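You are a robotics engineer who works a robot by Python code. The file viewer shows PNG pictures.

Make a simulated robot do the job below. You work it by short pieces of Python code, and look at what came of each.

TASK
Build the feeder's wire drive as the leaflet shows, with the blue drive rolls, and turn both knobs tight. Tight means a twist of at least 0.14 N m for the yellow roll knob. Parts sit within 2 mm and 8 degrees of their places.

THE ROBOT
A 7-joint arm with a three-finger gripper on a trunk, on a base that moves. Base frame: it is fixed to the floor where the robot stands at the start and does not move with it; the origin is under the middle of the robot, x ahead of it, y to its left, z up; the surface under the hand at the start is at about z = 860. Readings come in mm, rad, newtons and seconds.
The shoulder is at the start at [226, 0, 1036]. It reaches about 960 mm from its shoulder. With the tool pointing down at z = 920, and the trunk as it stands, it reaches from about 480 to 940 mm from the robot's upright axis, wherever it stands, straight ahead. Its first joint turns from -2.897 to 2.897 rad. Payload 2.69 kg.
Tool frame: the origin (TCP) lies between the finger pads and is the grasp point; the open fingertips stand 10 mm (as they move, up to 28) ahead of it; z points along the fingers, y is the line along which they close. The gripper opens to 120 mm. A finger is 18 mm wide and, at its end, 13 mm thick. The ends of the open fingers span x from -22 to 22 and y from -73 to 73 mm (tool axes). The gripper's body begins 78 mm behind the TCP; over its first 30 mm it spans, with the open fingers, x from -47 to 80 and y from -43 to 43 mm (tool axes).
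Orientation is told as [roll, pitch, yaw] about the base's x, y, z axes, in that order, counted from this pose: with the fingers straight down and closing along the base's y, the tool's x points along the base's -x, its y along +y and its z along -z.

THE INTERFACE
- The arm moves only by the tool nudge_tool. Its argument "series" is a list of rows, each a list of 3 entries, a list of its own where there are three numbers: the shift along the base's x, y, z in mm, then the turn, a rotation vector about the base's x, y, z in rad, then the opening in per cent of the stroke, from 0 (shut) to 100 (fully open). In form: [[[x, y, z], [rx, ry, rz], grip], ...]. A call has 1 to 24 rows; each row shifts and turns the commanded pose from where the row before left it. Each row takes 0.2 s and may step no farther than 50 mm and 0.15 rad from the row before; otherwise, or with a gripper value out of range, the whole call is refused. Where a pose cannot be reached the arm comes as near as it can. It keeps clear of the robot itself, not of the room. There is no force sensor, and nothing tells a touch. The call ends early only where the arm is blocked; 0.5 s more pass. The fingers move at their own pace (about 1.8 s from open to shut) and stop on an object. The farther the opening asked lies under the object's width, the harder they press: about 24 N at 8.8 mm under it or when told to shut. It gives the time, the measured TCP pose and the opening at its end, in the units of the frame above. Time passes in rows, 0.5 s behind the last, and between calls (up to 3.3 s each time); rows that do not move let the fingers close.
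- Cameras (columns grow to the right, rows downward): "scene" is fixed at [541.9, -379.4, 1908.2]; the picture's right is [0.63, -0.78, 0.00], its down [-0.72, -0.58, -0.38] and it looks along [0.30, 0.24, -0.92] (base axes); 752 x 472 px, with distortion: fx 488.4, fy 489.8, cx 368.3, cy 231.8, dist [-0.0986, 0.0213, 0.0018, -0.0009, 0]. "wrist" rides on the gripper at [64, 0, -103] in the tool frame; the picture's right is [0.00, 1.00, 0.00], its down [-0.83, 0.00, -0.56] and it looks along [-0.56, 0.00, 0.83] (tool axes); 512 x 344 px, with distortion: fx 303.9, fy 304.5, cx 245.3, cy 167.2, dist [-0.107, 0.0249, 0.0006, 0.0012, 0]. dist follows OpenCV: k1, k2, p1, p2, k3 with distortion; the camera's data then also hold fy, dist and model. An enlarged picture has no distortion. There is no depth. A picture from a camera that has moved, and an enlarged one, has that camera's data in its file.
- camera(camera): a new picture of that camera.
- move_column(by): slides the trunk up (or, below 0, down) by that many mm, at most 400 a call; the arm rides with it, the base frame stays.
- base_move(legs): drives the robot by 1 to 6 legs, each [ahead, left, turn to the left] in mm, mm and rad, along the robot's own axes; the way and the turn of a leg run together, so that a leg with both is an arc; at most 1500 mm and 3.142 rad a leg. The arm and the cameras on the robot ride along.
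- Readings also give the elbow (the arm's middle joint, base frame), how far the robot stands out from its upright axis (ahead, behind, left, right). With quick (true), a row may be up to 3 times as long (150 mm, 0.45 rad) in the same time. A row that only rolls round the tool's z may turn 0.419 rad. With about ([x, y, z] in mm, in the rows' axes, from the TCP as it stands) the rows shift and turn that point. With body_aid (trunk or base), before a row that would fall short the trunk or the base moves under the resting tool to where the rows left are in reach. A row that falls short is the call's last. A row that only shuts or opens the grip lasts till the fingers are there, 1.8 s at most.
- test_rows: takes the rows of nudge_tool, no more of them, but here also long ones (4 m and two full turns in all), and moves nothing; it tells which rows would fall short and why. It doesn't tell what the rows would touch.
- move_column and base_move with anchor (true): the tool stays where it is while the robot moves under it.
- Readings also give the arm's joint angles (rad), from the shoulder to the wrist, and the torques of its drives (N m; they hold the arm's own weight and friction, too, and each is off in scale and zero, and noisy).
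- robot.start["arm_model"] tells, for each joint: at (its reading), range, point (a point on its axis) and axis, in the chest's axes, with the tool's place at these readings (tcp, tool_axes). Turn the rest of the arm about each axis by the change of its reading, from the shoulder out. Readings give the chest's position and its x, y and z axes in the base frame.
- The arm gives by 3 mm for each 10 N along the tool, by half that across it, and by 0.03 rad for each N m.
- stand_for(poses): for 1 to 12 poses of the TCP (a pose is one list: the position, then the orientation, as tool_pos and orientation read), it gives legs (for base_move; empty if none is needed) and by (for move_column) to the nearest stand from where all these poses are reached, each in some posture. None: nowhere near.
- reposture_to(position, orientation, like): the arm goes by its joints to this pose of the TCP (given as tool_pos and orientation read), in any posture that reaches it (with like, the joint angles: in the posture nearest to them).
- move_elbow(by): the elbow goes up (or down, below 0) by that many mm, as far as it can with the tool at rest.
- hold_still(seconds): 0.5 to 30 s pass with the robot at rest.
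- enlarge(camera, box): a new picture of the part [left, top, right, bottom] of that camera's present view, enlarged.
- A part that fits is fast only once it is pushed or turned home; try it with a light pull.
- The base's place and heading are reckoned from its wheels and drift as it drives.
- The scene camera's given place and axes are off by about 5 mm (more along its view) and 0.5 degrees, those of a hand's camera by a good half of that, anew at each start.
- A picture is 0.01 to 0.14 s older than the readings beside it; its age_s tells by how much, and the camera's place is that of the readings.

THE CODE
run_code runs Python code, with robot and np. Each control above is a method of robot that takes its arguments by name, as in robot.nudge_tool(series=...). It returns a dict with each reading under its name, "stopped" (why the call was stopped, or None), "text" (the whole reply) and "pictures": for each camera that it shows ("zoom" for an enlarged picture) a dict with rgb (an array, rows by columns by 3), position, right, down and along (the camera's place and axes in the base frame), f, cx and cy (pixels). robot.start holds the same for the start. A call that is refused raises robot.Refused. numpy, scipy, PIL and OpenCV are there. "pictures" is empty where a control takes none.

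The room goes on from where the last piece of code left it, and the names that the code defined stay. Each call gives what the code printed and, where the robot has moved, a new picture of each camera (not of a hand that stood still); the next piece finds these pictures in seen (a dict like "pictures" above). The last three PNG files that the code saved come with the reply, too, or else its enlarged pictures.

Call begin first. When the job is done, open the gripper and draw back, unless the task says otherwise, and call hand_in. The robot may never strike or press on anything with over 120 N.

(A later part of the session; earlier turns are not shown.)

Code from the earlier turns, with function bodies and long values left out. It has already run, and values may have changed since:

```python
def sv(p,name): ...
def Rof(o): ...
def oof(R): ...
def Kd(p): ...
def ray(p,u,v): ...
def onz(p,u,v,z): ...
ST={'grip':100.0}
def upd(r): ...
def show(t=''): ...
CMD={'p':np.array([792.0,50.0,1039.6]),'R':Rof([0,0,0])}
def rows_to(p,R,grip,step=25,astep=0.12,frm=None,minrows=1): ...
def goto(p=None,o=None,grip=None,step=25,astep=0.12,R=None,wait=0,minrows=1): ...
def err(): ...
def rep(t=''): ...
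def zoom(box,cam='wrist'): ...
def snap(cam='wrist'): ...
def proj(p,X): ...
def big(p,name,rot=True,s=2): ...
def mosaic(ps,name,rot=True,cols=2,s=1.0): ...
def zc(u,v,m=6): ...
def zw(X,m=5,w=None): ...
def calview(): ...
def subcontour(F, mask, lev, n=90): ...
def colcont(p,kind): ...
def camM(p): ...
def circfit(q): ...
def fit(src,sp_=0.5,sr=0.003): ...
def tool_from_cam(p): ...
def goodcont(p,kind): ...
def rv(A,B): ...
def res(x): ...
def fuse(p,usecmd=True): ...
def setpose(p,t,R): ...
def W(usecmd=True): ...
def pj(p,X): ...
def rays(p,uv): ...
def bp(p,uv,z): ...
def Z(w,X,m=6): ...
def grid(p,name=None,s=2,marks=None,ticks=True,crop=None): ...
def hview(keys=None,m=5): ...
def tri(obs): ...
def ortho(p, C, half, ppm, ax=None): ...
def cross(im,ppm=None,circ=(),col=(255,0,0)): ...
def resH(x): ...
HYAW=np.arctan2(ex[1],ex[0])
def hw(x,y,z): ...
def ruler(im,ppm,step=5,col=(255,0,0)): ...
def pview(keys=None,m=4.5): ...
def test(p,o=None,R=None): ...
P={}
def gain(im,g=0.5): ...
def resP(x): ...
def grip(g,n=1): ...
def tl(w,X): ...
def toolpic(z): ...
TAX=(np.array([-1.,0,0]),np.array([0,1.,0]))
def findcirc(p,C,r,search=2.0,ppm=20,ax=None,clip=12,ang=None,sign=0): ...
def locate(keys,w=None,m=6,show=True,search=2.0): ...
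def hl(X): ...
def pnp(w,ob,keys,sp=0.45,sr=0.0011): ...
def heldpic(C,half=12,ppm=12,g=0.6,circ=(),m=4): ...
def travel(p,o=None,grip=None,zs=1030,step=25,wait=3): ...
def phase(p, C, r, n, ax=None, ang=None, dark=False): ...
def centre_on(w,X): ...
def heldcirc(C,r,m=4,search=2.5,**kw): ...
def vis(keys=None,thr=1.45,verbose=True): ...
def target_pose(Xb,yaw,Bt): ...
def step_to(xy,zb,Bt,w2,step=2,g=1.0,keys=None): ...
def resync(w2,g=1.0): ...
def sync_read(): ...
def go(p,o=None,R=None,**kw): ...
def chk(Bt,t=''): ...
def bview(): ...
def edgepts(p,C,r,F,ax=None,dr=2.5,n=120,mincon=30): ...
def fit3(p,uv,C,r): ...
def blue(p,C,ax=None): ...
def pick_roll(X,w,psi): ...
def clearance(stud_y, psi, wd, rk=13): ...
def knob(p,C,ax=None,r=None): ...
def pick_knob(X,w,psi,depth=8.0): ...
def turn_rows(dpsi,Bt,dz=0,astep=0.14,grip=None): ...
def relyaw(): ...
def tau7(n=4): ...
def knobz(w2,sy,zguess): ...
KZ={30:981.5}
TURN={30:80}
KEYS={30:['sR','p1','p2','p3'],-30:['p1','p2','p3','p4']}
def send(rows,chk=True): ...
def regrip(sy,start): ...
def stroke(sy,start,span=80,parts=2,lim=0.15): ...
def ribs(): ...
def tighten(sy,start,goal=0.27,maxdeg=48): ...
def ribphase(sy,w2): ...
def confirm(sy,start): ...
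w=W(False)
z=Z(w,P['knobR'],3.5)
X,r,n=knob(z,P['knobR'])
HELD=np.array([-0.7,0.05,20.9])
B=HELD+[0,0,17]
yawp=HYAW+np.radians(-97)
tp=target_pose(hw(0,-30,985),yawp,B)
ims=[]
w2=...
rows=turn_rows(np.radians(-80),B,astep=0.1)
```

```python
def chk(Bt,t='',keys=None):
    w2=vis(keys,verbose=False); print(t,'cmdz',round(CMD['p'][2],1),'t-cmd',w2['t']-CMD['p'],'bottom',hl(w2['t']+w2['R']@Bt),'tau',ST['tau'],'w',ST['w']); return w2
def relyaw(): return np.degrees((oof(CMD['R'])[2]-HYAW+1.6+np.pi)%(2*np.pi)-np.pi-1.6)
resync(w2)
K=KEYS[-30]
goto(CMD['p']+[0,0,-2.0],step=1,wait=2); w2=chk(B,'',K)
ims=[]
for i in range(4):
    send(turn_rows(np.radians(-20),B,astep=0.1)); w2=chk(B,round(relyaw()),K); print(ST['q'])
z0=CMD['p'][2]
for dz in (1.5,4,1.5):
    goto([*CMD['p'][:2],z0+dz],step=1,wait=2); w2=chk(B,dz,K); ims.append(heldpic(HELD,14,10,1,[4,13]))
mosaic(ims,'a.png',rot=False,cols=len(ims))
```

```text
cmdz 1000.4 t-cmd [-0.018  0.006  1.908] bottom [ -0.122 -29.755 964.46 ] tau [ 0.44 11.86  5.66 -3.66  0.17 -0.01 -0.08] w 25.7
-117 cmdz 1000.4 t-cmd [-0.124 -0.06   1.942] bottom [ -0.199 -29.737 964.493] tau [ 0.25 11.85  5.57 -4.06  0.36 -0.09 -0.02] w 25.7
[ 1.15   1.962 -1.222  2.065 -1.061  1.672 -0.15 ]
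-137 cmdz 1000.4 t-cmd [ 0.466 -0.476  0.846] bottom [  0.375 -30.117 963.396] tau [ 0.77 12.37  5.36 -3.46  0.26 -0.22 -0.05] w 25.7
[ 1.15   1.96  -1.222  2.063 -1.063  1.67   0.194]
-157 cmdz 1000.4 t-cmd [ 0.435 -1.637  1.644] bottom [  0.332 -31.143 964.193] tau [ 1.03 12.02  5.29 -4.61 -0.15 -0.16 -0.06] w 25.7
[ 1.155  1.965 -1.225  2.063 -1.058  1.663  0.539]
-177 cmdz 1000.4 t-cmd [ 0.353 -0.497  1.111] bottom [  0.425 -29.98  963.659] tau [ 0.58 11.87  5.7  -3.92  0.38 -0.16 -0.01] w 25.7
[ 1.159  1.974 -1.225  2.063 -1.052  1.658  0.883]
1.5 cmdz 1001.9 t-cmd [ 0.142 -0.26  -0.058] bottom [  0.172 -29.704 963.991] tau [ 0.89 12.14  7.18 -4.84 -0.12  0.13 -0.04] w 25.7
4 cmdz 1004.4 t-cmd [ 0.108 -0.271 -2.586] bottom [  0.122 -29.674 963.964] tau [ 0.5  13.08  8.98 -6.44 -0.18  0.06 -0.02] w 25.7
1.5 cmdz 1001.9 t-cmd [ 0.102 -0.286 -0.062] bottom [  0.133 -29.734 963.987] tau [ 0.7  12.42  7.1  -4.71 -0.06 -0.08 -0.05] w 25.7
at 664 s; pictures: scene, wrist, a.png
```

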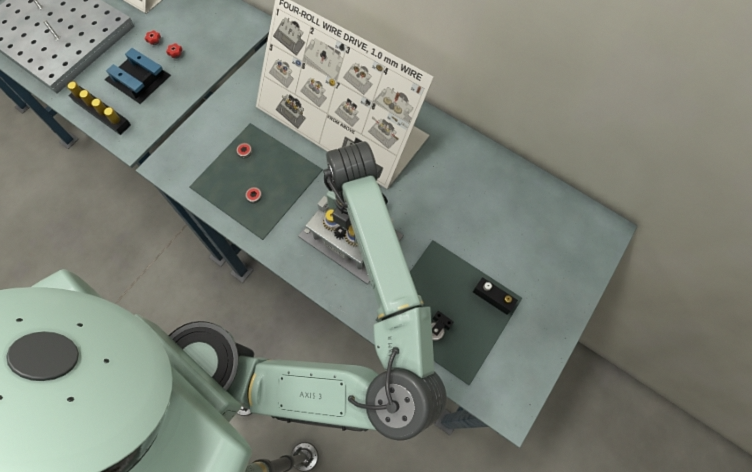

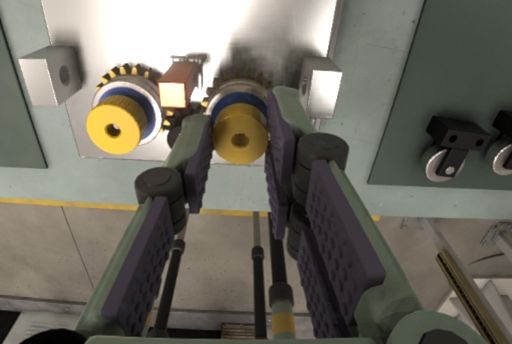

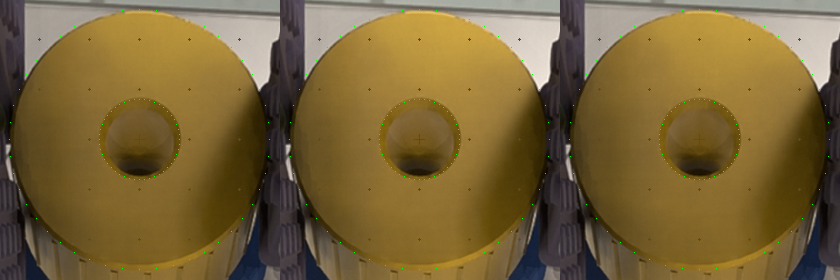

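```python
KZ[-30]=980.7; TURN[-30]=80
for i in range(11):
    if stroke(-30,-97,parts=2 if KZ[-30]>978 else 8): print('torque'); break
sv({'rgb':heldpic(HELD,14,10,1,[4,13])},'a.png')
```

```text
top 980.40 off 0.14 corr [-1.1 -0.3 -1.8] w 24.9 t7 [-0.02, -0.02] t56 [0.23 0.01] turned 160
top 980.09 off 0.19 corr [-0.3 -0.1 -0. ] w 24.9 t7 [-0.02, -0.08] t56 [0.38 0.01] turned 240
top 980.05 off 0.19 corr [-0.  -0.2  0.1] w 25.4 t7 [-0.03, -0.05] t56 [1.1  0.33] turned 320
top 979.57 off 0.03 corr [ 0.6 -0.7  0.3] w 25.3 t7 [-0.04, -0.03] t56 [0.93 0.45] turned 400
top 979.48 off 0.07 corr [ 0.7 -0.5  0.2] w 25.6 t7 [-0.02, 0.02] t56 [1.38 0.48] turned 480
top 979.39 off 0.18 corr [ 0.7 -0.5 -1. ] w 25.0 t7 [0.02, -0.04] t56 [0.06 0.  ] turned 560
top 979.37 off 0.03 corr [ 0.1 -0.5  1. ] w 25.3 t7 [-0.05, -0.03] t56 [1.1  0.28] turned 640
top 978.81 off 0.19 corr [ 1.  -0.6 -0.6] w 25.6 t7 [-0.05, 0.02] t56 [-0.07 -0.11] turned 720
top 978.62 off 0.13 corr [ 0.2 -0.6  0.1] w 25.1 t7 [-0.02, -0.08] t56 [0.25 0.25] turned 800
top 978.24 off 0.21 corr [ 0.3 -0.3 -0.4] w 25.5 t7 [0.01, -0.03] t56 [-0.09 -0.17] turned 880
top 978.04 off 0.02 corr [ 0.4 -0.7  0.4] w 25.8 t7 [-0.03, -0.06] t56 [ 0.   -0.02] turned 960
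at 753 s; pictures: scene, wrist, a.png
```

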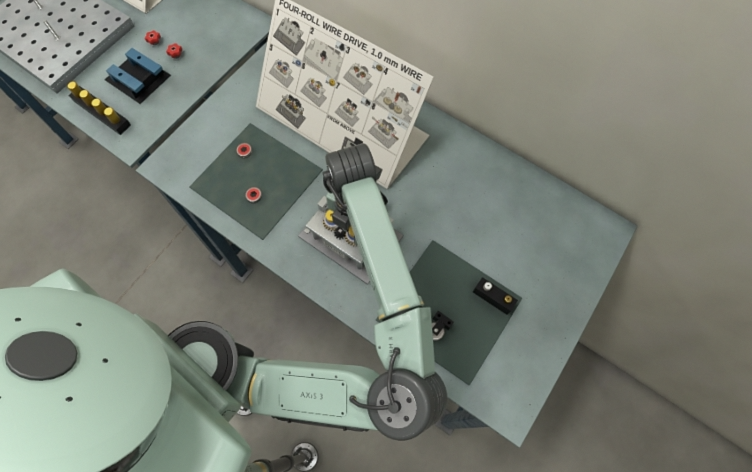

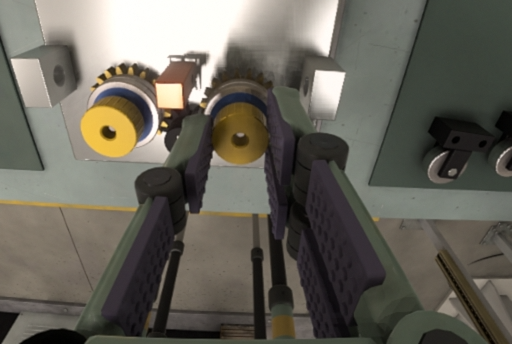

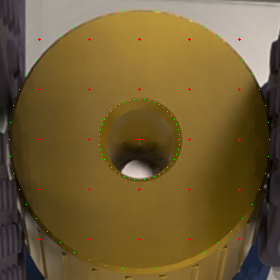

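```python
hit=False
for i in range(9):
    if stroke(-30,-97,parts=4): print('torque'); hit=True; break
if hit:
    confirm(-30,-112)
sv({'rgb':heldpic(HELD,14,10,1,[4,13])},'a.png')
```

```text
top 977.85 off 0.19 corr [ 0.2 -0.5 -0.4] w 25.1 t7 [-0.02, -0.06, 0.0, 0.01] t56 [0.43 0.78] turned 1040
top 977.90 off 0.10 corr [ 0.3 -0.1  0.5] w 25.4 t7 [-0.03, -0.01, -0.02, -0.01] t56 [ 0.06 -0.08] turned 1120
top 977.55 off 0.16 corr [-0.4 -0.5 -0.4] w 25.6 t7 [-0.02, 0.02, 0.0, -0.02] t56 [0.6  0.58] turned 1200
top 977.29 off 0.19 corr [ 1.3 -0.5  0.3] w 25.5 t7 [0.0, 0.01, 0.01, -0.04] t56 [0.22 0.02] turned 1280
top 976.98 off 0.15 corr [ 0.8 -0.4  0.1] w 25.1 t7 [-0.01, 0.02, -0.05, -0.05] t56 [0.41 0.72] turned 1360
top 976.83 off 0.13 corr [ 0.7 -1.   0.1] w 25.1 t7 [-0.02, -0.02, 0.04, 0.11] t56 [0.38 0.1 ] turned 1440
top 976.55 off 0.13 corr [ 0.3 -0.8  0.8] w 25.6 t7 [0.11, 0.112, 0.145] t56 [-0.03  0.71] turned 1500
torque
free ccw -0.048
free cw -0.043
top 976.9831097496848 ribs -2.6
0.157 ribs -2.8 w 25.3
0.185 ribs -4.4 w 25.3
0.113 ribs -4.5 w 25.3
0.153 ribs -4.5 w 25.3
at 861 s; pictures: scene, wrist, a.png
```

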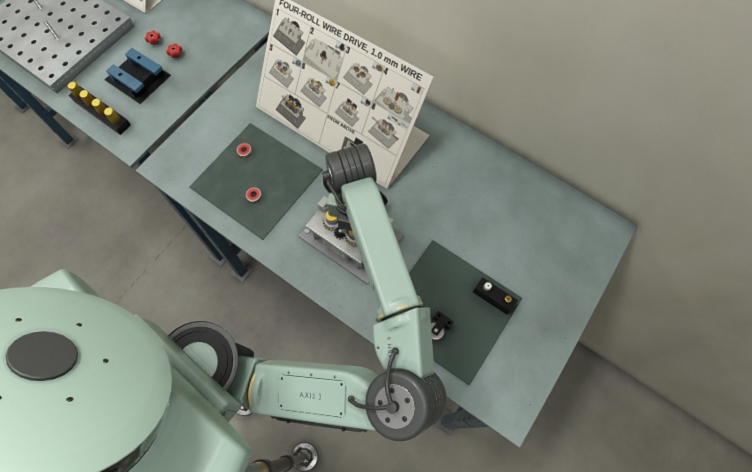

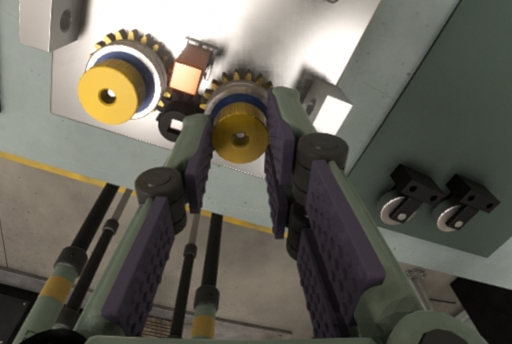

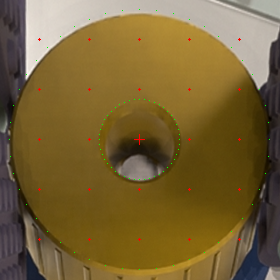

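```python
kz,e,r,d,w2=regrip(-30,-105); w2=vis(KEYS[-30],verbose=False); print('top',kz,'ribs',ribphase(-30,w2))
for i in range(5):
    send(turn_rows(np.radians(-10),np.array([0.3,0,22]),astep=0.04)); t=tau7(6); w2=vis(KEYS[-30],verbose=False); print(t,'ribs',ribphase(-30,w2),'w',ST['w'])
grip(27,2); goto(CMD['p']+[0,0,25],step=6,wait=1)
go([*CMD['p'][:2],1035],[0,0,-1.2],grip=100)
go([850,-80,1025],[0,0.1,0],wait=3); w2=vis(['p1','p2','p3','p4']); resync(w2)
z=Z(w2,hw(10,0,960),2.2); big(z,'a.png')
print(knobz(w2,30,976.7),knobz(w2,-30,976.7))
```

```text
top 976.7726650395251 ribs -3.1
0.165 ribs -2.2 w 25.3
0.182 ribs -3.1 w 25.3
0.18 ribs -3.3 w 25.3
0.145 ribs -3.7 w 25.3
0.105 ribs -6.0 w 25.4
vis p1:2.1 p2:2.0 p3:1.6 res 0.1 t-cmd [ 0.399 -0.261 -0.255] o [ 0.001  0.101 -0.001]
(np.float64(977.1489687424045), np.float64(0.009527071699888824), np.float64(12.954461384974628)) (np.float64(977.2497157779231), np.float64(0.16751634317484518), np.float64(12.930980621332091))
at 895 s; pictures: scene, wrist, a.png
```

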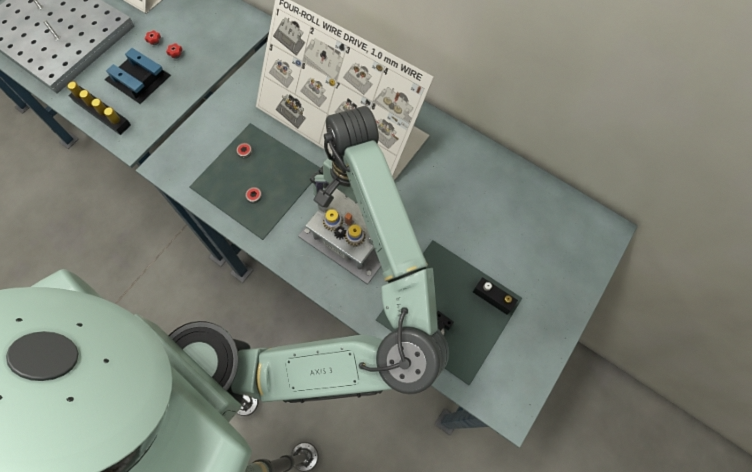

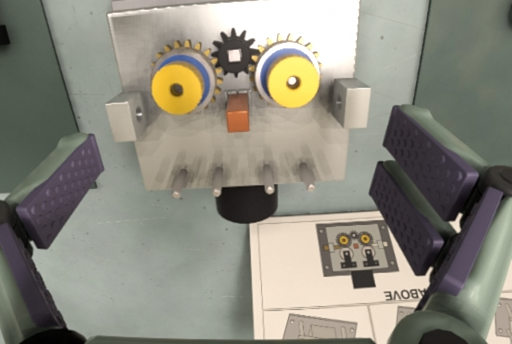

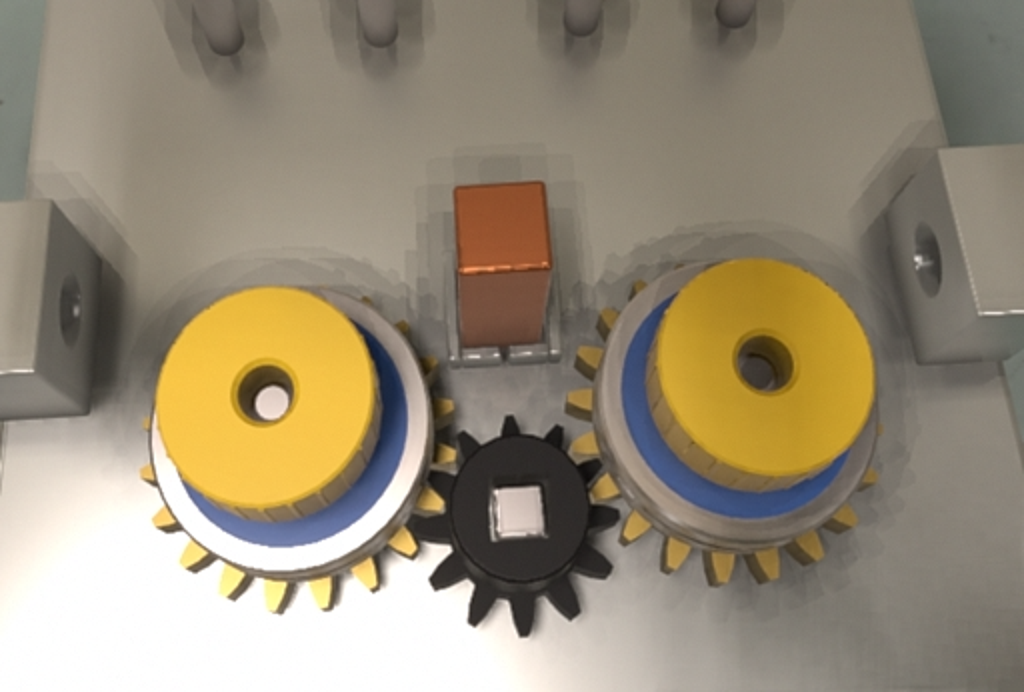

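```python
AV=[]
go([830,-250,1030],[0,0,-0.1])
for p,o in [([830,-335,975],[0,0.15,0]),([790,-335,965],[0,-0.25,0]),([810,-330,975],[0,0,-0.9])]:
    go(p,o,wait=3); w=W(); d={'w':w}
    d['a1']=Z(w,[795,-303,885],2.3); d['a2']=Z(w,[810,-365,885],2.3); AV.append(d); print(ST['q'])
ims=[gain(ruler(ortho(d[k],C,32,7),7,10),0.55) for k,C in (('a1',[792,-304.3,891]),('a2',[807,-365.5,891])) for d in AV]
mosaic(ims,'a.png',rot=False,cols=3)
```

```text
[ 1.461  1.866 -1.356  1.822 -1.173  1.833 -2.719]
[ 1.799  1.723 -1.189  2.201 -1.332  1.559 -2.684]
[ 1.623  1.943 -1.333  1.979 -1.134  1.63  -1.834]
at 902 s; pictures: scene, wrist, a.png
```

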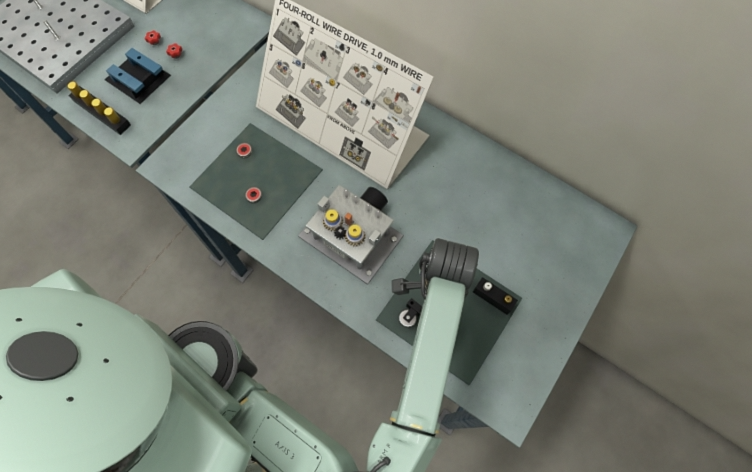

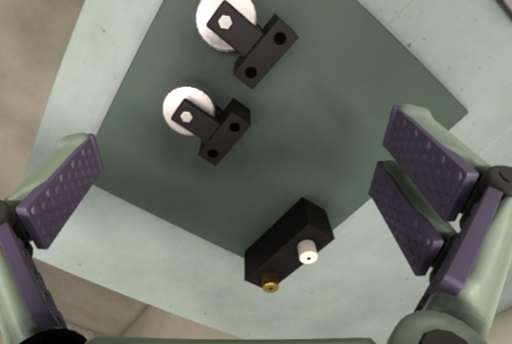

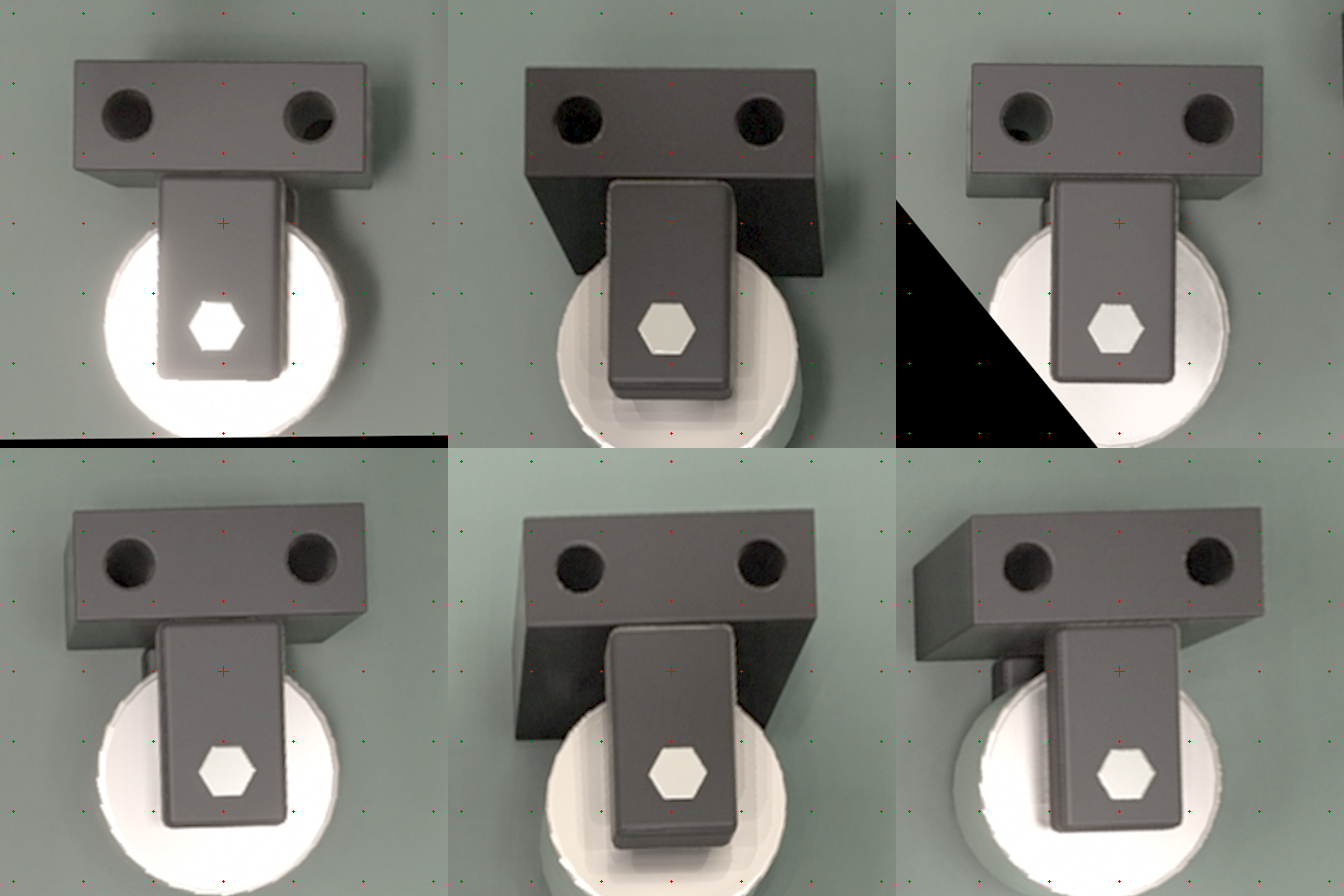

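```python
A0={'a1':([807.3,-290.8,890.5],[807.1,-316.8,890.5]),'a2':([821.8,-352.4,890.5],[822.5,-378.4,890.5])}
def g2(p): q=dict(p); q['rgb']=gain(np.asarray(p['rgb']),0.5); return q
AH={}
for k in A0:
    AH[k]=[]
    for C in A0[k]:
        ob=[]
        for d in AV:
            X,sc=findcirc(g2(d[k]),C,3.45,1.5,sign=1); ob.append((d[k],pj(d[k],X)[0]))
        X,e=tri(ob); AH[k].append(X); print(k,X,e)
    v=AH[k][0]-AH[k][1]; print('yaw',np.degrees(np.arctan2(-v[0],v[1])),np.linalg.norm(v))
C=(AH['a1'][0]+AH['a1'][1])/2; ya=np.radians(-0.5)
go([C[0],C[1],975],[0,0,ya],grip=41)
go([C[0],C[1],930],[0,0,ya],wait=3); rep()
w=W(False); z=Z(w,C,3)
hs=[findcirc(g2(z),X,3.45,2,sign=1)[0] for X in AH['a1']]; print([tl(w,h) for h in hs])
mosaic([gain(z['rgb'],0.55)]+[gain(cross(ortho(z,h,6,25),25,[3.45]),0.5) for h in hs],'a.png',rot=False,cols=3)
```

```text
a1 [ 807.613 -290.678  890.114] [0.316 0.132 0.217]
a1 [ 807.313 -316.815  890.269] [0.458 0.177 0.328]
yaw -0.6584191188835343 26.139264285443613
a2 [ 822.292 -352.381  890.506] [0.451 0.139 0.326]
a2 [ 823.06  -378.495  890.416] [0.313 0.085 0.238]
yaw 1.6830890659391564 26.125763736028652
 cmd [ 807.443 -303.772  929.988] [ 0.     0.    -0.009] err [-0.143  0.872  0.212] [-0.002 -0.     0.002] w 49.5 tau [ 0.63 14.45  8.03 -3.03  0.13  0.   -0.05] elb [490.6, -462.3, 1113.7]
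[array([ 0.627, 12.574, 40.009]), array([  0.746, -13.564,  39.878])]
at 905 s; pictures: scene, wrist, a.png
```

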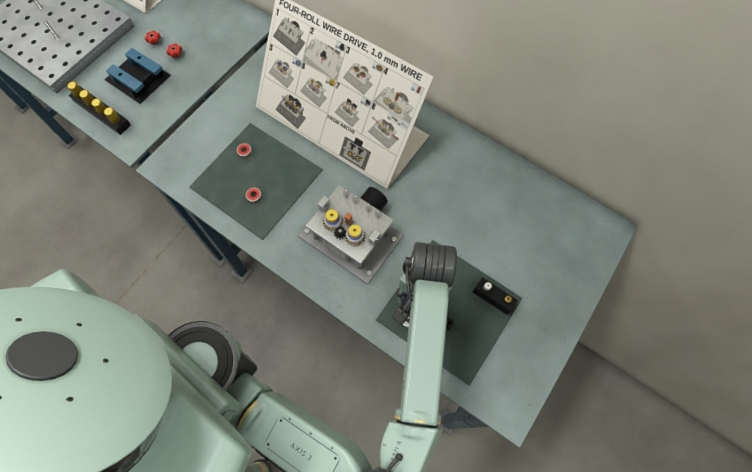

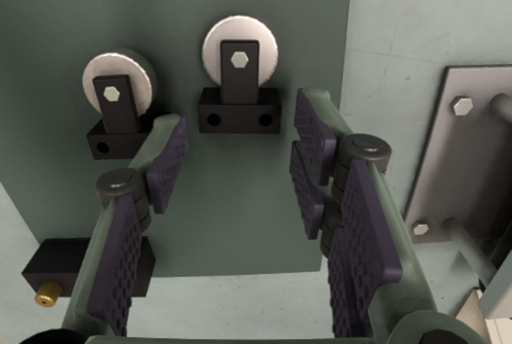

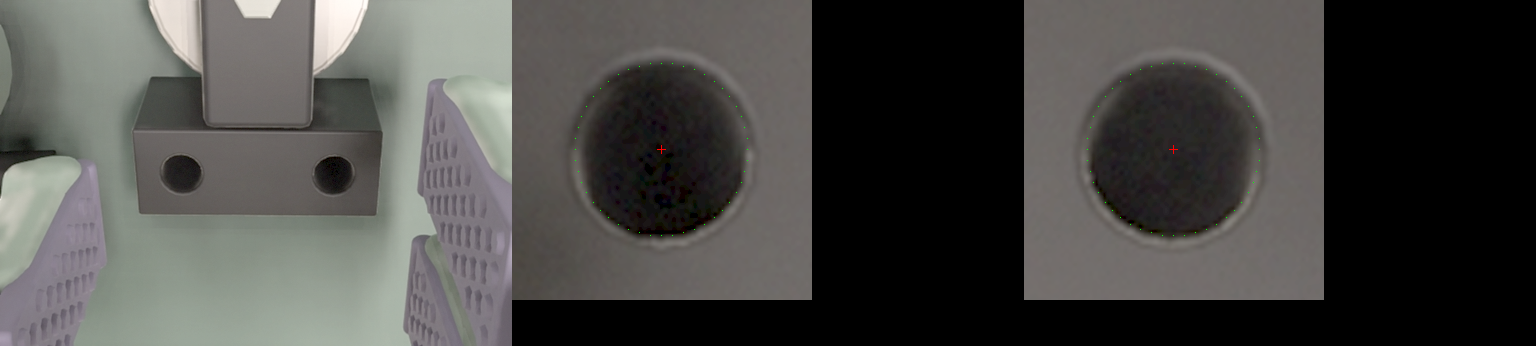

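```python
def armheld(zt):
    w_=setpose(snap(),np.zeros(3),np.eye(3)); zp=Z(w_,[8,0,zt],2.4)
    hs=[findcirc(g2(zp),[0,y,zt],3.45,2.5,ax=TAX,sign=1)[0] for y in (13,-13)]
    return hs,zp
def pick_arm(w,hs,ya):
    C=(hs[0]+hs[1])/2; C[2]=890.7; t=tl(w,C)
    go(CMD['p']+centre_on(w,C),[0,0,ya],grip=39.5,wait=1)
    go(CMD['p']+[0,0,9.7-t[2]+22],step=5,wait=2)
    w=W(False); z=Z(w,C,3); hs=[findcirc(g2(z),[*X[:2],890.7],3.45,2.5,sign=1)[0] for X in hs]; C=(hs[0]+hs[1])/2; print(tl(w,C))
    go(CMD['p']+centre_on(w,C)*0.8+[0,0,-22],step=4,wait=2); rep()
    w=W(); zt=tl(w,C)[2]; h0,zp0=armheld(zt); print(h0)
    print(grip(0,4))
    goto(CMD['p']+[0,0,4],step=1,wait=1); rep()
    goto(CMD['p']+[0,0,20],step=4,wait=1); rep()
    h1,zp=armheld(zt); print(h1,np.linalg.norm(h1[0]-h1[1]))
    mosaic([gain(zp0['rgb'],0.6),gain(zp['rgb'],0.6)],'a.png',rot=False)
    return h1
resync(w)
h1=pick_arm(w,hs,ya)
```

```text
[-0.579  0.628 32.261]
 cmd [ 807.682 -303.169  900.435] [ 0.    -0.    -0.009] err [-1.882 -1.531  0.565] [-0.002  0.     0.002] w 46.7 tau [ 0.47 13.87  8.15 -2.45  0.18  0.03 -0.06] elb [484.6, -468.6, 1103.3]
[array([ 0.25 , 13.35 ,  9.831]), array([  0.35 , -12.65 ,   9.831])]
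42.1
 cmd [ 807.682 -303.169  904.435] [ 0.    -0.    -0.009] err [-0.082 -0.331 -0.735] [-0.    -0.002  0.002] w 42.1 tau [-0.26 14.02  8.63 -2.9   0.3   0.06 -0.04] elb [484.3, -465.1, 1104.4]
 cmd [ 807.682 -303.169  924.435] [ 0.    -0.    -0.009] err [-0.982  0.069  0.265] [-0.002 -0.002  0.002] w 42.1 tau [ 0.53 14.52  8.44 -3.46  0.19  0.09 -0.05] elb [487.7, -462.9, 1110.7]
[array([ 0.35 , 12.7  ,  9.831]), array([  0.55 , -13.4  ,   9.831])] 26.100766272276378
at 913 s; pictures: scene, wrist, a.png
```

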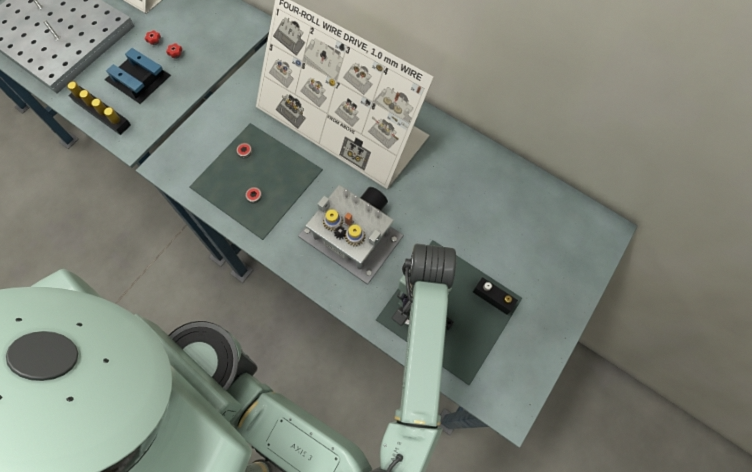

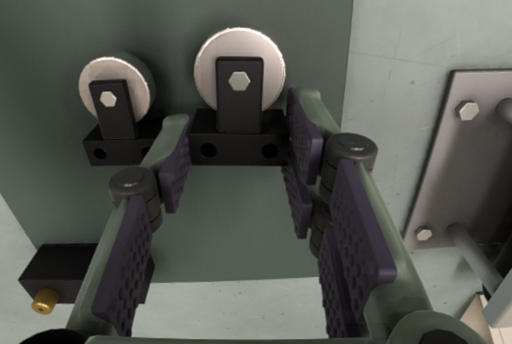

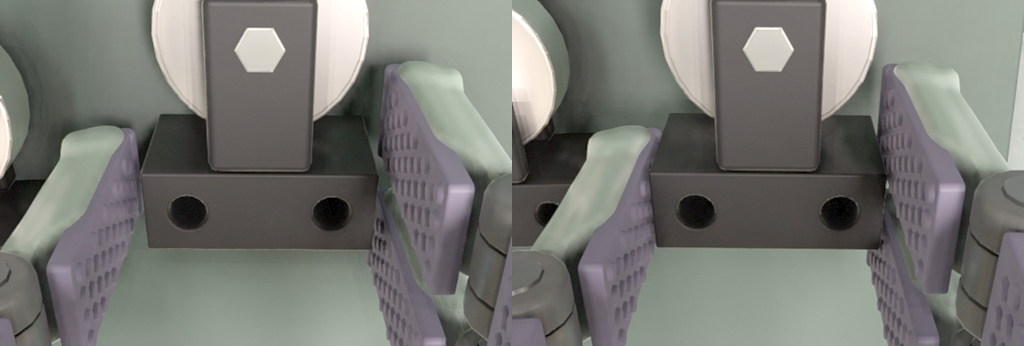

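```python
HELD=(h1[0]+h1[1])/2; B=HELD+[0,0,26.7]
yawp=HYAW+np.radians(0.3)
PK=['p1','p2','p3','p4']
goto(CMD['p']+[0,0,40],step=10)
tp=target_pose(hw(67.7,-29.9,1005),yawp,B)
travel(tp,[0,0,yawp],zs=1042,step=15); rep(); print(ST['q'])
w2=vis(PK); print('bottom',hl(w2['t']+w2['R']@B)); resync(w2); go(CMD['p'],[0,0,yawp])
for zb in (985,976):
    w2=step_to((67.7,-29.9),zb,B,w2,step=4,keys=PK)
h,zp=armheld(HELD[2]); print(h)
sv({'rgb':gain(zp['rgb'],0.6)},'a.png')
```

```text
cmd [ 900.282 -108.669 1041.535] [ 0.    -0.     0.067] err [ 0.118 -0.831  0.365] [-0.002 -0.003 -0.003] w 42.1 tau [ 0.43 14.58  7.92 -4.76  0.13  0.   -0.09] elb [654.3, -365.0, 1192.6]
[ 0.998  1.995 -1.265  1.787 -1.087  1.751 -2.306]
vis p1:2.2 p2:1.5 res 0.33 t-cmd [ 0.124 -0.62   0.674] o [-0.003 -0.003  0.066]
bottom [  67.871  -30.661 1005.678]
vis p1:2.2 res 0.02 t-cmd [-1.305 -0.119 -0.228] o [-0.001 -0.003  0.063]
   bottom [ 66.391 -29.932 984.75 ] tau [ 0.76 14.3   8.44 -4.32] w 42.1
vis p1:2.2 res 0.01 t-cmd [-0.295  0.22  -1.462] o [-0.001 -0.003  0.064]
   bottom [ 68.74  -29.631 974.716] tau [ 1.1  14.03  8.42 -4.03] w 42.1
[array([ 0.35 , 12.6  ,  9.831]), array([  0.55 , -13.45 ,   9.831])]
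at 923 s; pictures: scene, wrist, a.png
```

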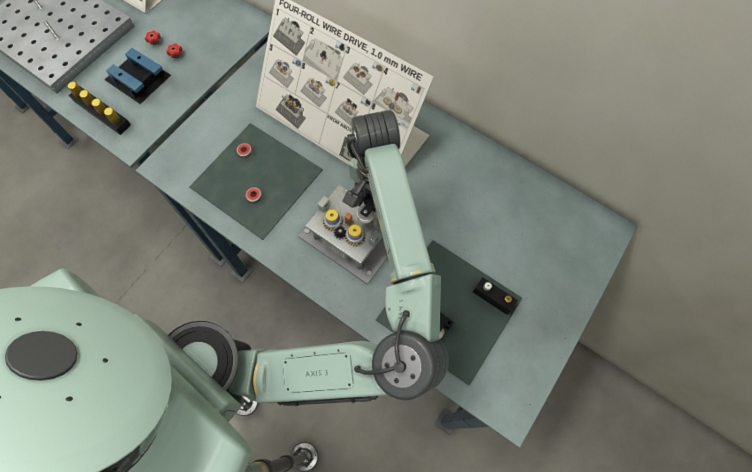

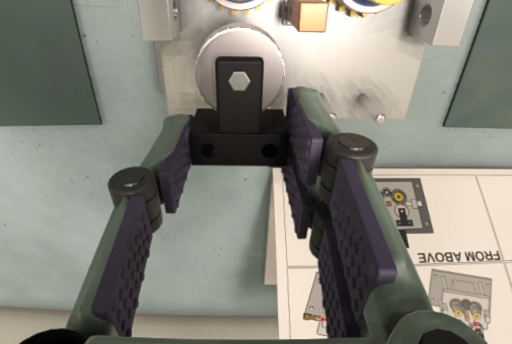

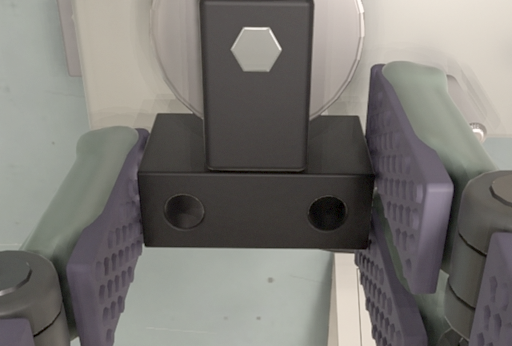

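```python
def lower_arm(y,w2,keys,zs):
    ims=[]
    for zb,g in zs:
        w2=step_to((67.7,y),zb,B,w2,step=1.5,g=g,keys=keys); h,zp=armheld(HELD[2]); print('     held',(h[0]+h[1])/2)
        if ST['tau'][2]<6.9 or w2['t'][2]-CMD['p'][2]>2.2: print('resist'); break
    sv({'rgb':gain(zp['rgb'],0.6)},'a.png')
    return w2
w2=lower_arm(-29.9,w2,PK,((972.3,0.7),(970,0.6),(967.5,0.4),(963,0.3)))
```

```text
vis p1:2.2 res 0.01 t-cmd [-0.391  0.62  -1.982] o [-0.002 -0.003  0.063]
   bottom [ 67.935 -29.415 971.796] tau [ 0.23 14.59  8.38 -4.7 ] w 42.1
     held [ 0.45  -0.425  9.831]
vis p1:2.2 res 0.01 t-cmd [-1.286 -0.232 -0.936] o [-0.001 -0.003  0.064]
   bottom [ 66.898 -30.491 971.042] tau [ 0.17 14.65  8.45 -4.84] w 42.1
     held [ 0.475 -0.45   9.831]
vis p1:2.2 res 0.02 t-cmd [-0.808  0.176 -0.84 ] o [-0.001 -0.004  0.063]
   bottom [ 67.722 -29.83  967.638] tau [ 0.55 14.74  8.48 -4.2 ] w 42.1
     held [ 0.475 -0.425  9.831]
vis p1:2.1 res 0.0 t-cmd [-0.345  0.534 -1.41 ] o [-0.002 -0.003  0.064]
   bottom [ 68.195 -29.517 962.468] tau [ 0.41 14.79  8.2  -4.24] w 42.1
     held [ 0.425 -0.425  9.831]
at 927 s; pictures: scene, wrist, a.png
```

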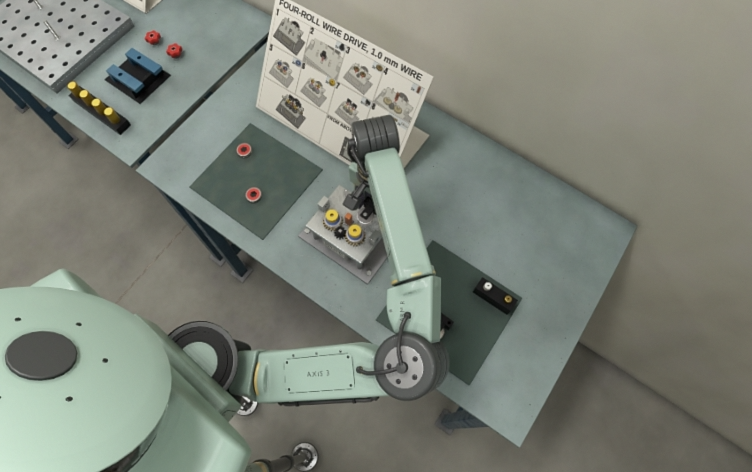

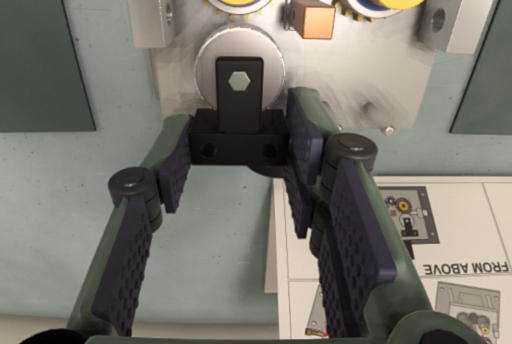

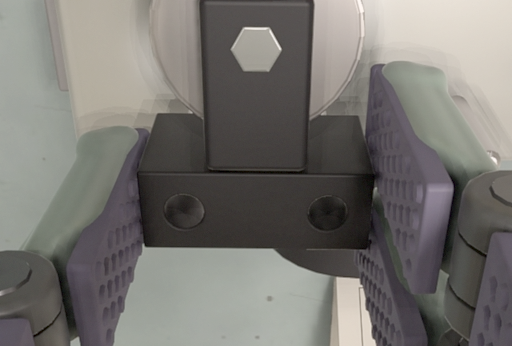

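```python
w2=lower_arm(-29.9,w2,PK,((956,0.3),(952,0.3),(949,0.2),(945,0.2),(941.5,0.2),(939.5,0.2)))
```

```text
vis p1:2.3 res 0.01 t-cmd [-0.507  0.331 -0.903] o [-0.002 -0.003  0.063]
   bottom [ 67.913 -29.822 956.475] tau [ 0.61 14.44  8.33 -4.17] w 42.1
     held [ 0.45  -0.525  9.831]
vis p1:2.4 res 0.01 t-cmd [-0.633 -0.21  -1.076] o [-0.002 -0.004  0.063]
   bottom [ 67.666 -30.319 951.802] tau [ 0.7  14.43  8.69 -4.19] w 42.1
     held [ 0.225 -0.275  9.831]
vis p1:2.3 p3:2.7 p4:2.5 res 0.15 t-cmd [-1.112 -0.568 -1.331] o [-0.001 -0.003  0.062]
   bottom [ 67.158 -30.532 948.746] tau [ 0.33 14.51  8.58 -4.14] w 42.1
     held [ 0.25  -0.275  9.831]
vis p1:2.3 p3:2.4 p4:2.8 res 0.1 t-cmd [-0.862  0.382 -0.99 ] o [-0.001 -0.004  0.062]
   bottom [ 67.586 -29.505 945.388] tau [ 0.58 14.5   8.87 -3.79] w 42.1
     held [ 0.25  -0.425  9.831]
vis p1:2.3 p3:2.4 p4:2.5 res 0.07 t-cmd [-0.582  0.503 -0.926] o [-0.001 -0.004  0.062]
   bottom [ 67.891 -29.481 941.551] tau [ 0.22 15.26  8.27 -3.97] w 42.1
     held [ 1.    -0.7    9.831]
vis p1:2.3 p3:2.2 p4:2.3 res 0.06 t-cmd [-1.175  0.128 -0.412] o [0.    0.    0.068]
   bottom [ 67.103 -29.886 939.966] tau [ 0.18 15.21  7.74 -3.77] w 42.1
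     held [0.85  0.2   9.831]
at 934 s; pictures: scene, wrist, a.png
```

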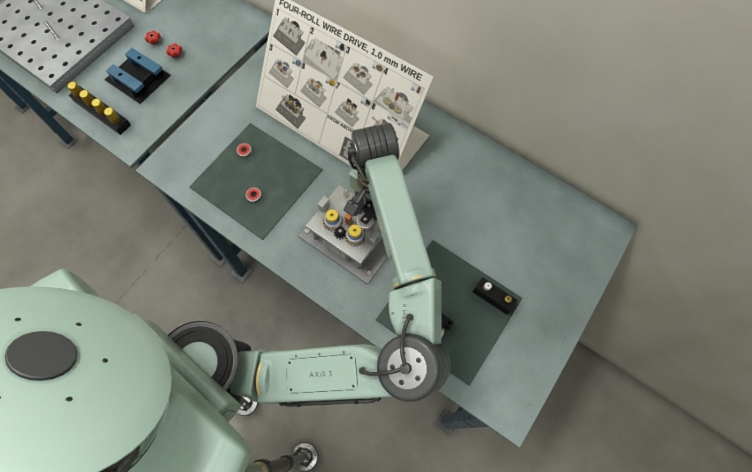

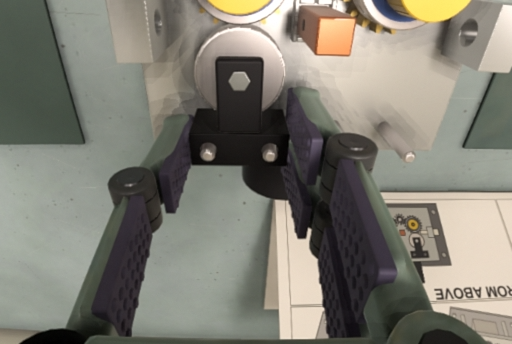

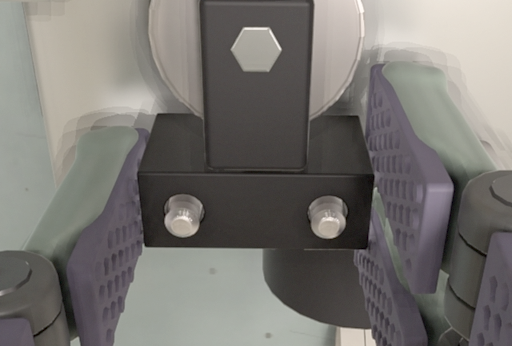

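```python
z0=CMD['p'][2]
for dz in (-3.5,0.5,3,-2.5,0.3):
    goto([*CMD['p'][:2],z0+dz],step=1,wait=2); w2=chk(B,dz,PK)
print(grip(39.5,2))
goto(CMD['p']+[0,0,35],step=5,wait=1); w2=vis(PK); resync(w2)
C=(AH['a2'][0]+AH['a2'][1])/2; ya=np.radians(1.7)
travel([C[0],C[1],930],[0,0,ya],grip=41,zs=1030); rep(); print(ST['q'])
w=W(False); z=Z(w,C,3); resync(w)
hs=[findcirc(g2(z),X,3.45,2.5,sign=1)[0] for X in AH['a2']]; print([tl(w,h) for h in hs])
h1=pick_arm(w,hs,ya)
```

```text
-3.5 cmdz 973.4 t-cmd [-1.156  0.146  3.073] bottom [ 67.153 -29.878 939.951] tau [ 0.06 11.88  4.99 -2.98  0.34 -0.03 -0.05] w 42.1
0.5 cmdz 977.4 t-cmd [-1.146  0.143 -0.943] bottom [ 67.161 -29.875 939.935] tau [ 0.39 14.37  8.35 -3.96  0.16  0.04 -0.01] w 42.1
3 cmdz 979.9 t-cmd [-1.125 -0.016 -0.7  ] bottom [ 67.222 -30.055 942.678] tau [ 0.46 14.66  8.48 -4.09  0.1  -0.07 -0.03] w 42.1
-2.5 cmdz 974.4 t-cmd [-0.793  0.06   2.108] bottom [ 67.517 -29.981 939.986] tau [ 0.29 12.96  5.79 -2.78  0.26 -0.09 -0.07] w 42.1
0.3 cmdz 977.2 t-cmd [-0.755  0.088 -0.734] bottom [ 67.555 -29.959 939.944] tau [ 0.28 14.5   8.04 -4.05  0.14 -0.01 -0.04] w 42.1
47.7
vis p1:2.3 p3:2.3 p4:2.4 res 0.06 t-cmd [-0.309  0.385 -0.814] o [ 0.001 -0.002  0.068]
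 cmd [ 822.697 -365.404  929.995] [-0.    0.    0.03] err [-0.497 -0.696 -0.695] [-0.001  0.004  0.003] w 48.7 tau [ 0.55 15.25  8.27 -2.76  0.21 -0.02 -0.09] elb [479.1, -460.8, 1112.5]
[ 1.592  1.759 -1.36   1.93  -1.319  1.702 -2.801]
[array([ 0.188, 13.442, 38.797]), array([  0.293, -12.583,  38.922])]
[-0.597 -0.698 32.356]
 cmd [ 822.886 -366.403  900.42 ] [0.   0.   0.03] err [-0.886  0.603  0.98 ] [-0.001  0.003 -0.005] w 48.0 tau [ 0.51 15.48  8.71 -2.19  0.13  0.03 -0.03] elb [474.8, -466.1, 1096.7]
[array([-0.1  , 12.85 , 10.077]), array([ -0.2  , -13.05 ,  10.077])]
42.0
 cmd [ 822.886 -366.403  904.42 ] [0.   0.   0.03] err [-1.186  0.003  1.38 ] [-0.001  0.003 -0.005] w 42.0 tau [ 0.12 15.55  9.2  -2.81  0.23  0.11 -0.07] elb [480.3, -466.2, 1101.5]
 cmd [ 822.886 -366.403  924.42 ] [0.   0.   0.03] err [ 0.214  1.803 -0.22 ] [-0.001  0.003 -0.005] w 42.0 tau [ 0.2  15.52  8.88 -2.99  0.19  0.1  -0.1 ] elb [480.0, -463.4, 1106.3]
[array([-0.05 , 12.65 , 10.077]), array([ -0.1  , -13.3  ,  10.077])] 25.950048169512137
at 956 s; pictures: scene, wrist, a.png
```

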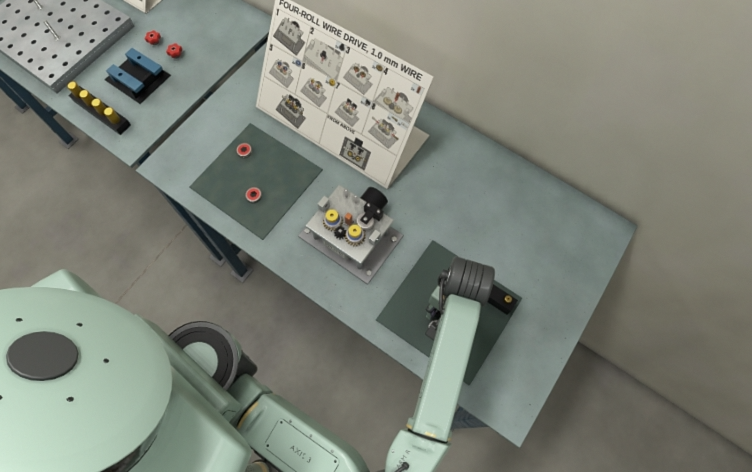

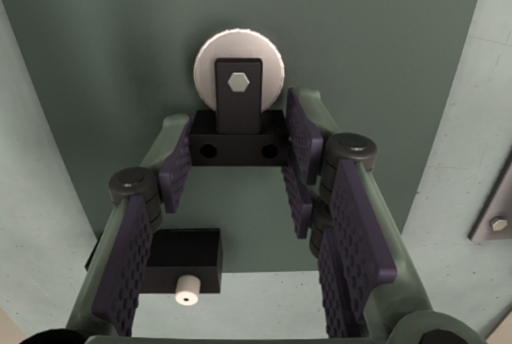

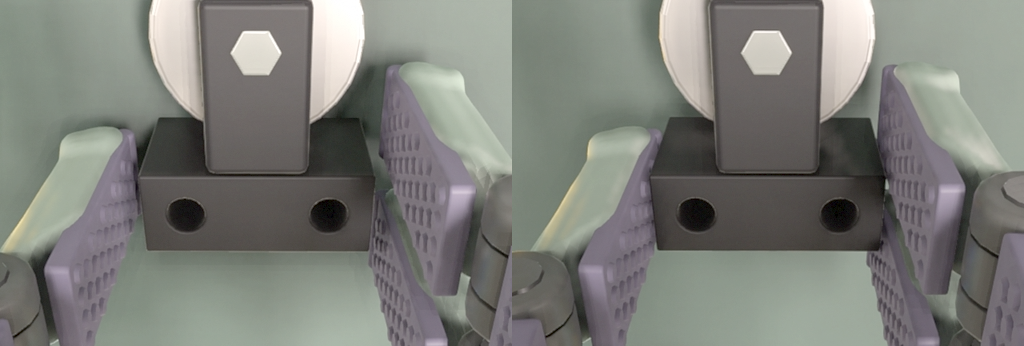

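```python
HELD=(h1[0]+h1[1])/2; B=HELD+[0,0,26.7]
yawp=HYAW+np.radians(-0.1)
goto(CMD['p']+[0,0,40],step=10)
tp=target_pose(hw(67.78,30.17,1005),yawp,B)
travel(tp,[0,0,yawp],zs=1042,step=15); rep(); print(ST['q'])
w2=vis(PK); print('bottom',hl(w2['t']+w2['R']@B)); resync(w2); go(CMD['p'],[0,0,yawp])
for zb in (985,977):
    w2=step_to((67.78,30.17),zb,B,w2,step=4,keys=PK,g=0.8)
w2=lower_arm(30.17,w2,PK,((973,0.7),(970,0.6),(967.5,0.4),(963,0.3)))
```

```text
cmd [ 896.086  -48.703 1041.82 ] [0.    0.    0.061] err [-1.186 -0.097  0.58 ] [ 0.     0.004 -0.004] w 42.0 tau [ 0.5  15.01  8.2  -4.45  0.19 -0.03 -0.05] elb [689.1, -332.2, 1194.7]
[ 0.859  1.995 -1.264  1.778 -1.08   1.758 -2.166]
vis p3:2.4 p4:2.5 res 0.05 t-cmd [-0.588  0.641  0.777] o [0.003 0.004 0.058]
bottom [  67.053   30.971 1005.818]
vis p3:2.6 p4:2.6 res 0.05 t-cmd [-0.111  0.647  0.136] o [0.002 0.003 0.058]
   bottom [ 67.557  30.965 985.154] tau [ 0.64 14.93  8.22 -4.5 ] w 42.0
vis p3:2.7 p4:2.5 res 0.03 t-cmd [ 0.822  0.399 -0.501] o [0.002 0.003 0.057]
   bottom [ 68.628  30.043 976.317] tau [ 0.86 14.62  8.69 -4.48] w 42.0
vis p3:2.6 p4:2.6 res 0.04 t-cmd [ 0.265  0.51  -0.998] o [0.002 0.003 0.058]
   bottom [ 67.391  30.244 972.52 ] tau [ 0.63 14.65  8.4  -4.62] w 42.0
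     held [-0.05  -0.325 10.077]
vis p3:2.6 p4:2.5 res 0.02 t-cmd [0.024 0.736 0.355] o [0.002 0.004 0.058]
   bottom [ 67.345  30.481 971.373] tau [ 0.81 14.89  8.41 -4.43] w 42.0
     held [-0.05  -0.325 10.077]
vis p3:2.6 p4:2.6 res 0.07 t-cmd [-0.023  0.309 -0.409] o [-0.002  0.001  0.06 ]
   bottom [ 67.461  29.799 966.71 ] tau [ 0.1  15.09  8.27 -4.13] w 42.0
     held [-0.05  -0.325 10.077]
vis p3:2.6 p4:2.5 res 0.04 t-cmd [-0.191  0.754 -0.479] o [-0.005 -0.001  0.06 ]
   bottom [ 67.517  30.221 962.942] tau [ 0.65 14.33  8.21 -4.2 ] w 42.0
     held [-0.05  -0.35  10.077]
at 972 s; pictures: scene, wrist, a.png
```

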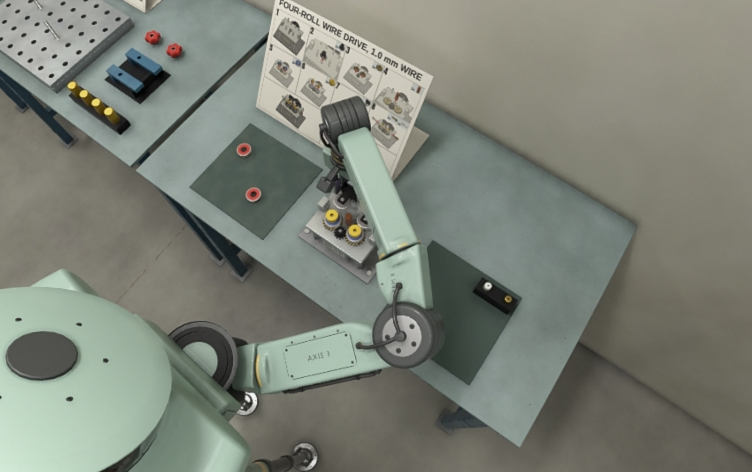

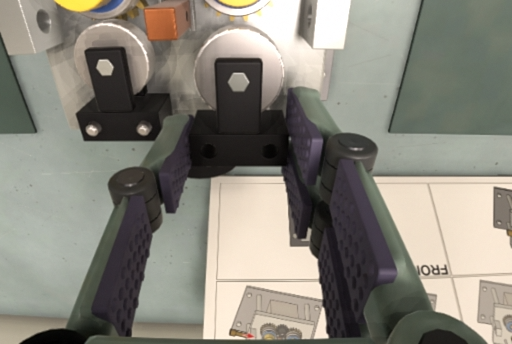

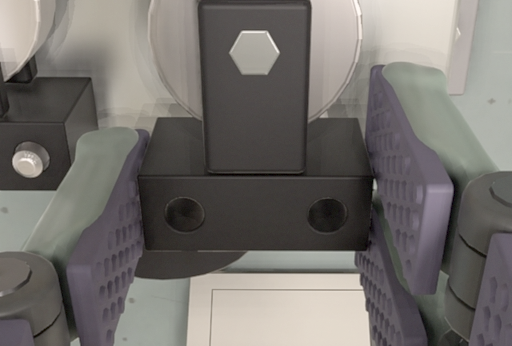

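```python
w2=lower_arm(30.17,w2,PK,((956,0.3),(952,0.3),(949,0.2),(945,0.2),(941.5,0.2),(939.8,0.2)))
if hl(w2['t']+w2['R']@B)[2]<941:
    z0=CMD['p'][2]
    for dz in (-3,0.3):
        goto([*CMD['p'][:2],z0+dz],step=1,wait=2); w2=chk(B,dz,PK)
    print(grip(38.5,2))
    goto(CMD['p']+[0,0,35],step=5,wait=1); w2=vis(PK); resync(w2)
    go([860,-80,1035],[0,0.1,0],grip=100,wait=3); w2=vis(PK); resync(w2)
    big(Z(w2,hw(30,0,960),1.9),'a.png')
```

```text
vis p3:2.5 p4:2.5 res 0.05 t-cmd [-0.08   0.066  0.044] o [-0.003 -0.001  0.06 ]
   bottom [ 67.682  29.579 956.565] tau [ 0.69 14.78  8.28 -4.53] w 42.0
     held [-0.075 -0.375 10.077]
vis p3:2.4 p4:2.4 res 0.02 t-cmd [-0.405  0.132  0.153] o [-0.005 -0.001  0.059]
   bottom [ 67.356  29.826 952.074] tau [ 0.42 14.35  8.53 -4.35] w 42.0
     held [-0.225 -0.5   10.077]
vis p1:2.6 p2:2.1 p3:2.3 p4:2.5 res 0.1 t-cmd [-0.294 -0.098  0.05 ] o [-0.005 -0.     0.06 ]
   bottom [ 67.54   29.679 948.871] tau [ 0.45 14.54  8.63 -4.3 ] w 42.0
     held [-0.25  -0.375 10.077]
vis p1:2.7 p2:2.3 p3:2.3 p4:2.4 res 0.09 t-cmd [-0.207 -0.24   0.03 ] o [-0.004 -0.001  0.059]
   bottom [ 67.638  29.652 944.95 ] tau [ 0.43 14.66  8.56 -4.38] w 42.0
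     held [-0.2   -0.225 10.077]
vis p1:2.6 p2:2.5 p3:2.2 p4:2.4 res 0.07 t-cmd [-0.155  0.279  0.181] o [-0.004 -0.001  0.058]
   bottom [ 67.723  30.275 941.601] tau [ 0.42 14.97  8.32 -4.06] w 42.0
     held [ 0.375  0.15  10.077]
vis p1:2.2 p2:2.3 p3:2.2 p4:2.4 res 0.1 t-cmd [-0.134  0.294  0.762] o [-0.004  0.     0.058]
   bottom [ 67.714  30.292 940.382] tau [ 0.56 14.83  8.17 -3.92] w 42.0
     held [ 0.375 -0.275 10.077]
-3 cmdz 973.4 t-cmd [-0.144  0.232  3.682] bottom [ 67.672  30.321 940.301] tau [ 0.43 13.22  6.16 -2.78  0.2  -0.07 -0.05] w 42.0
0.3 cmdz 976.7 t-cmd [-0.168  0.31   0.435] bottom [ 67.668  30.332 940.355] tau [ 0.53 14.59  7.75 -3.71  0.04 -0.01 -0.08] w 42.0
46.2
vis p1:2.0 p2:2.3 p3:2.6 p4:2.5 res 0.08 t-cmd [0.415 0.437 0.012] o [-0.002 -0.001  0.058]
vis p1:2.0 p2:1.9 p3:2.0 p4:1.8 res 0.09 t-cmd [-0.246  0.219 -0.834] o [ 0.001  0.102 -0.001]
at 986 s; pictures: scene, wrist, a.png
```

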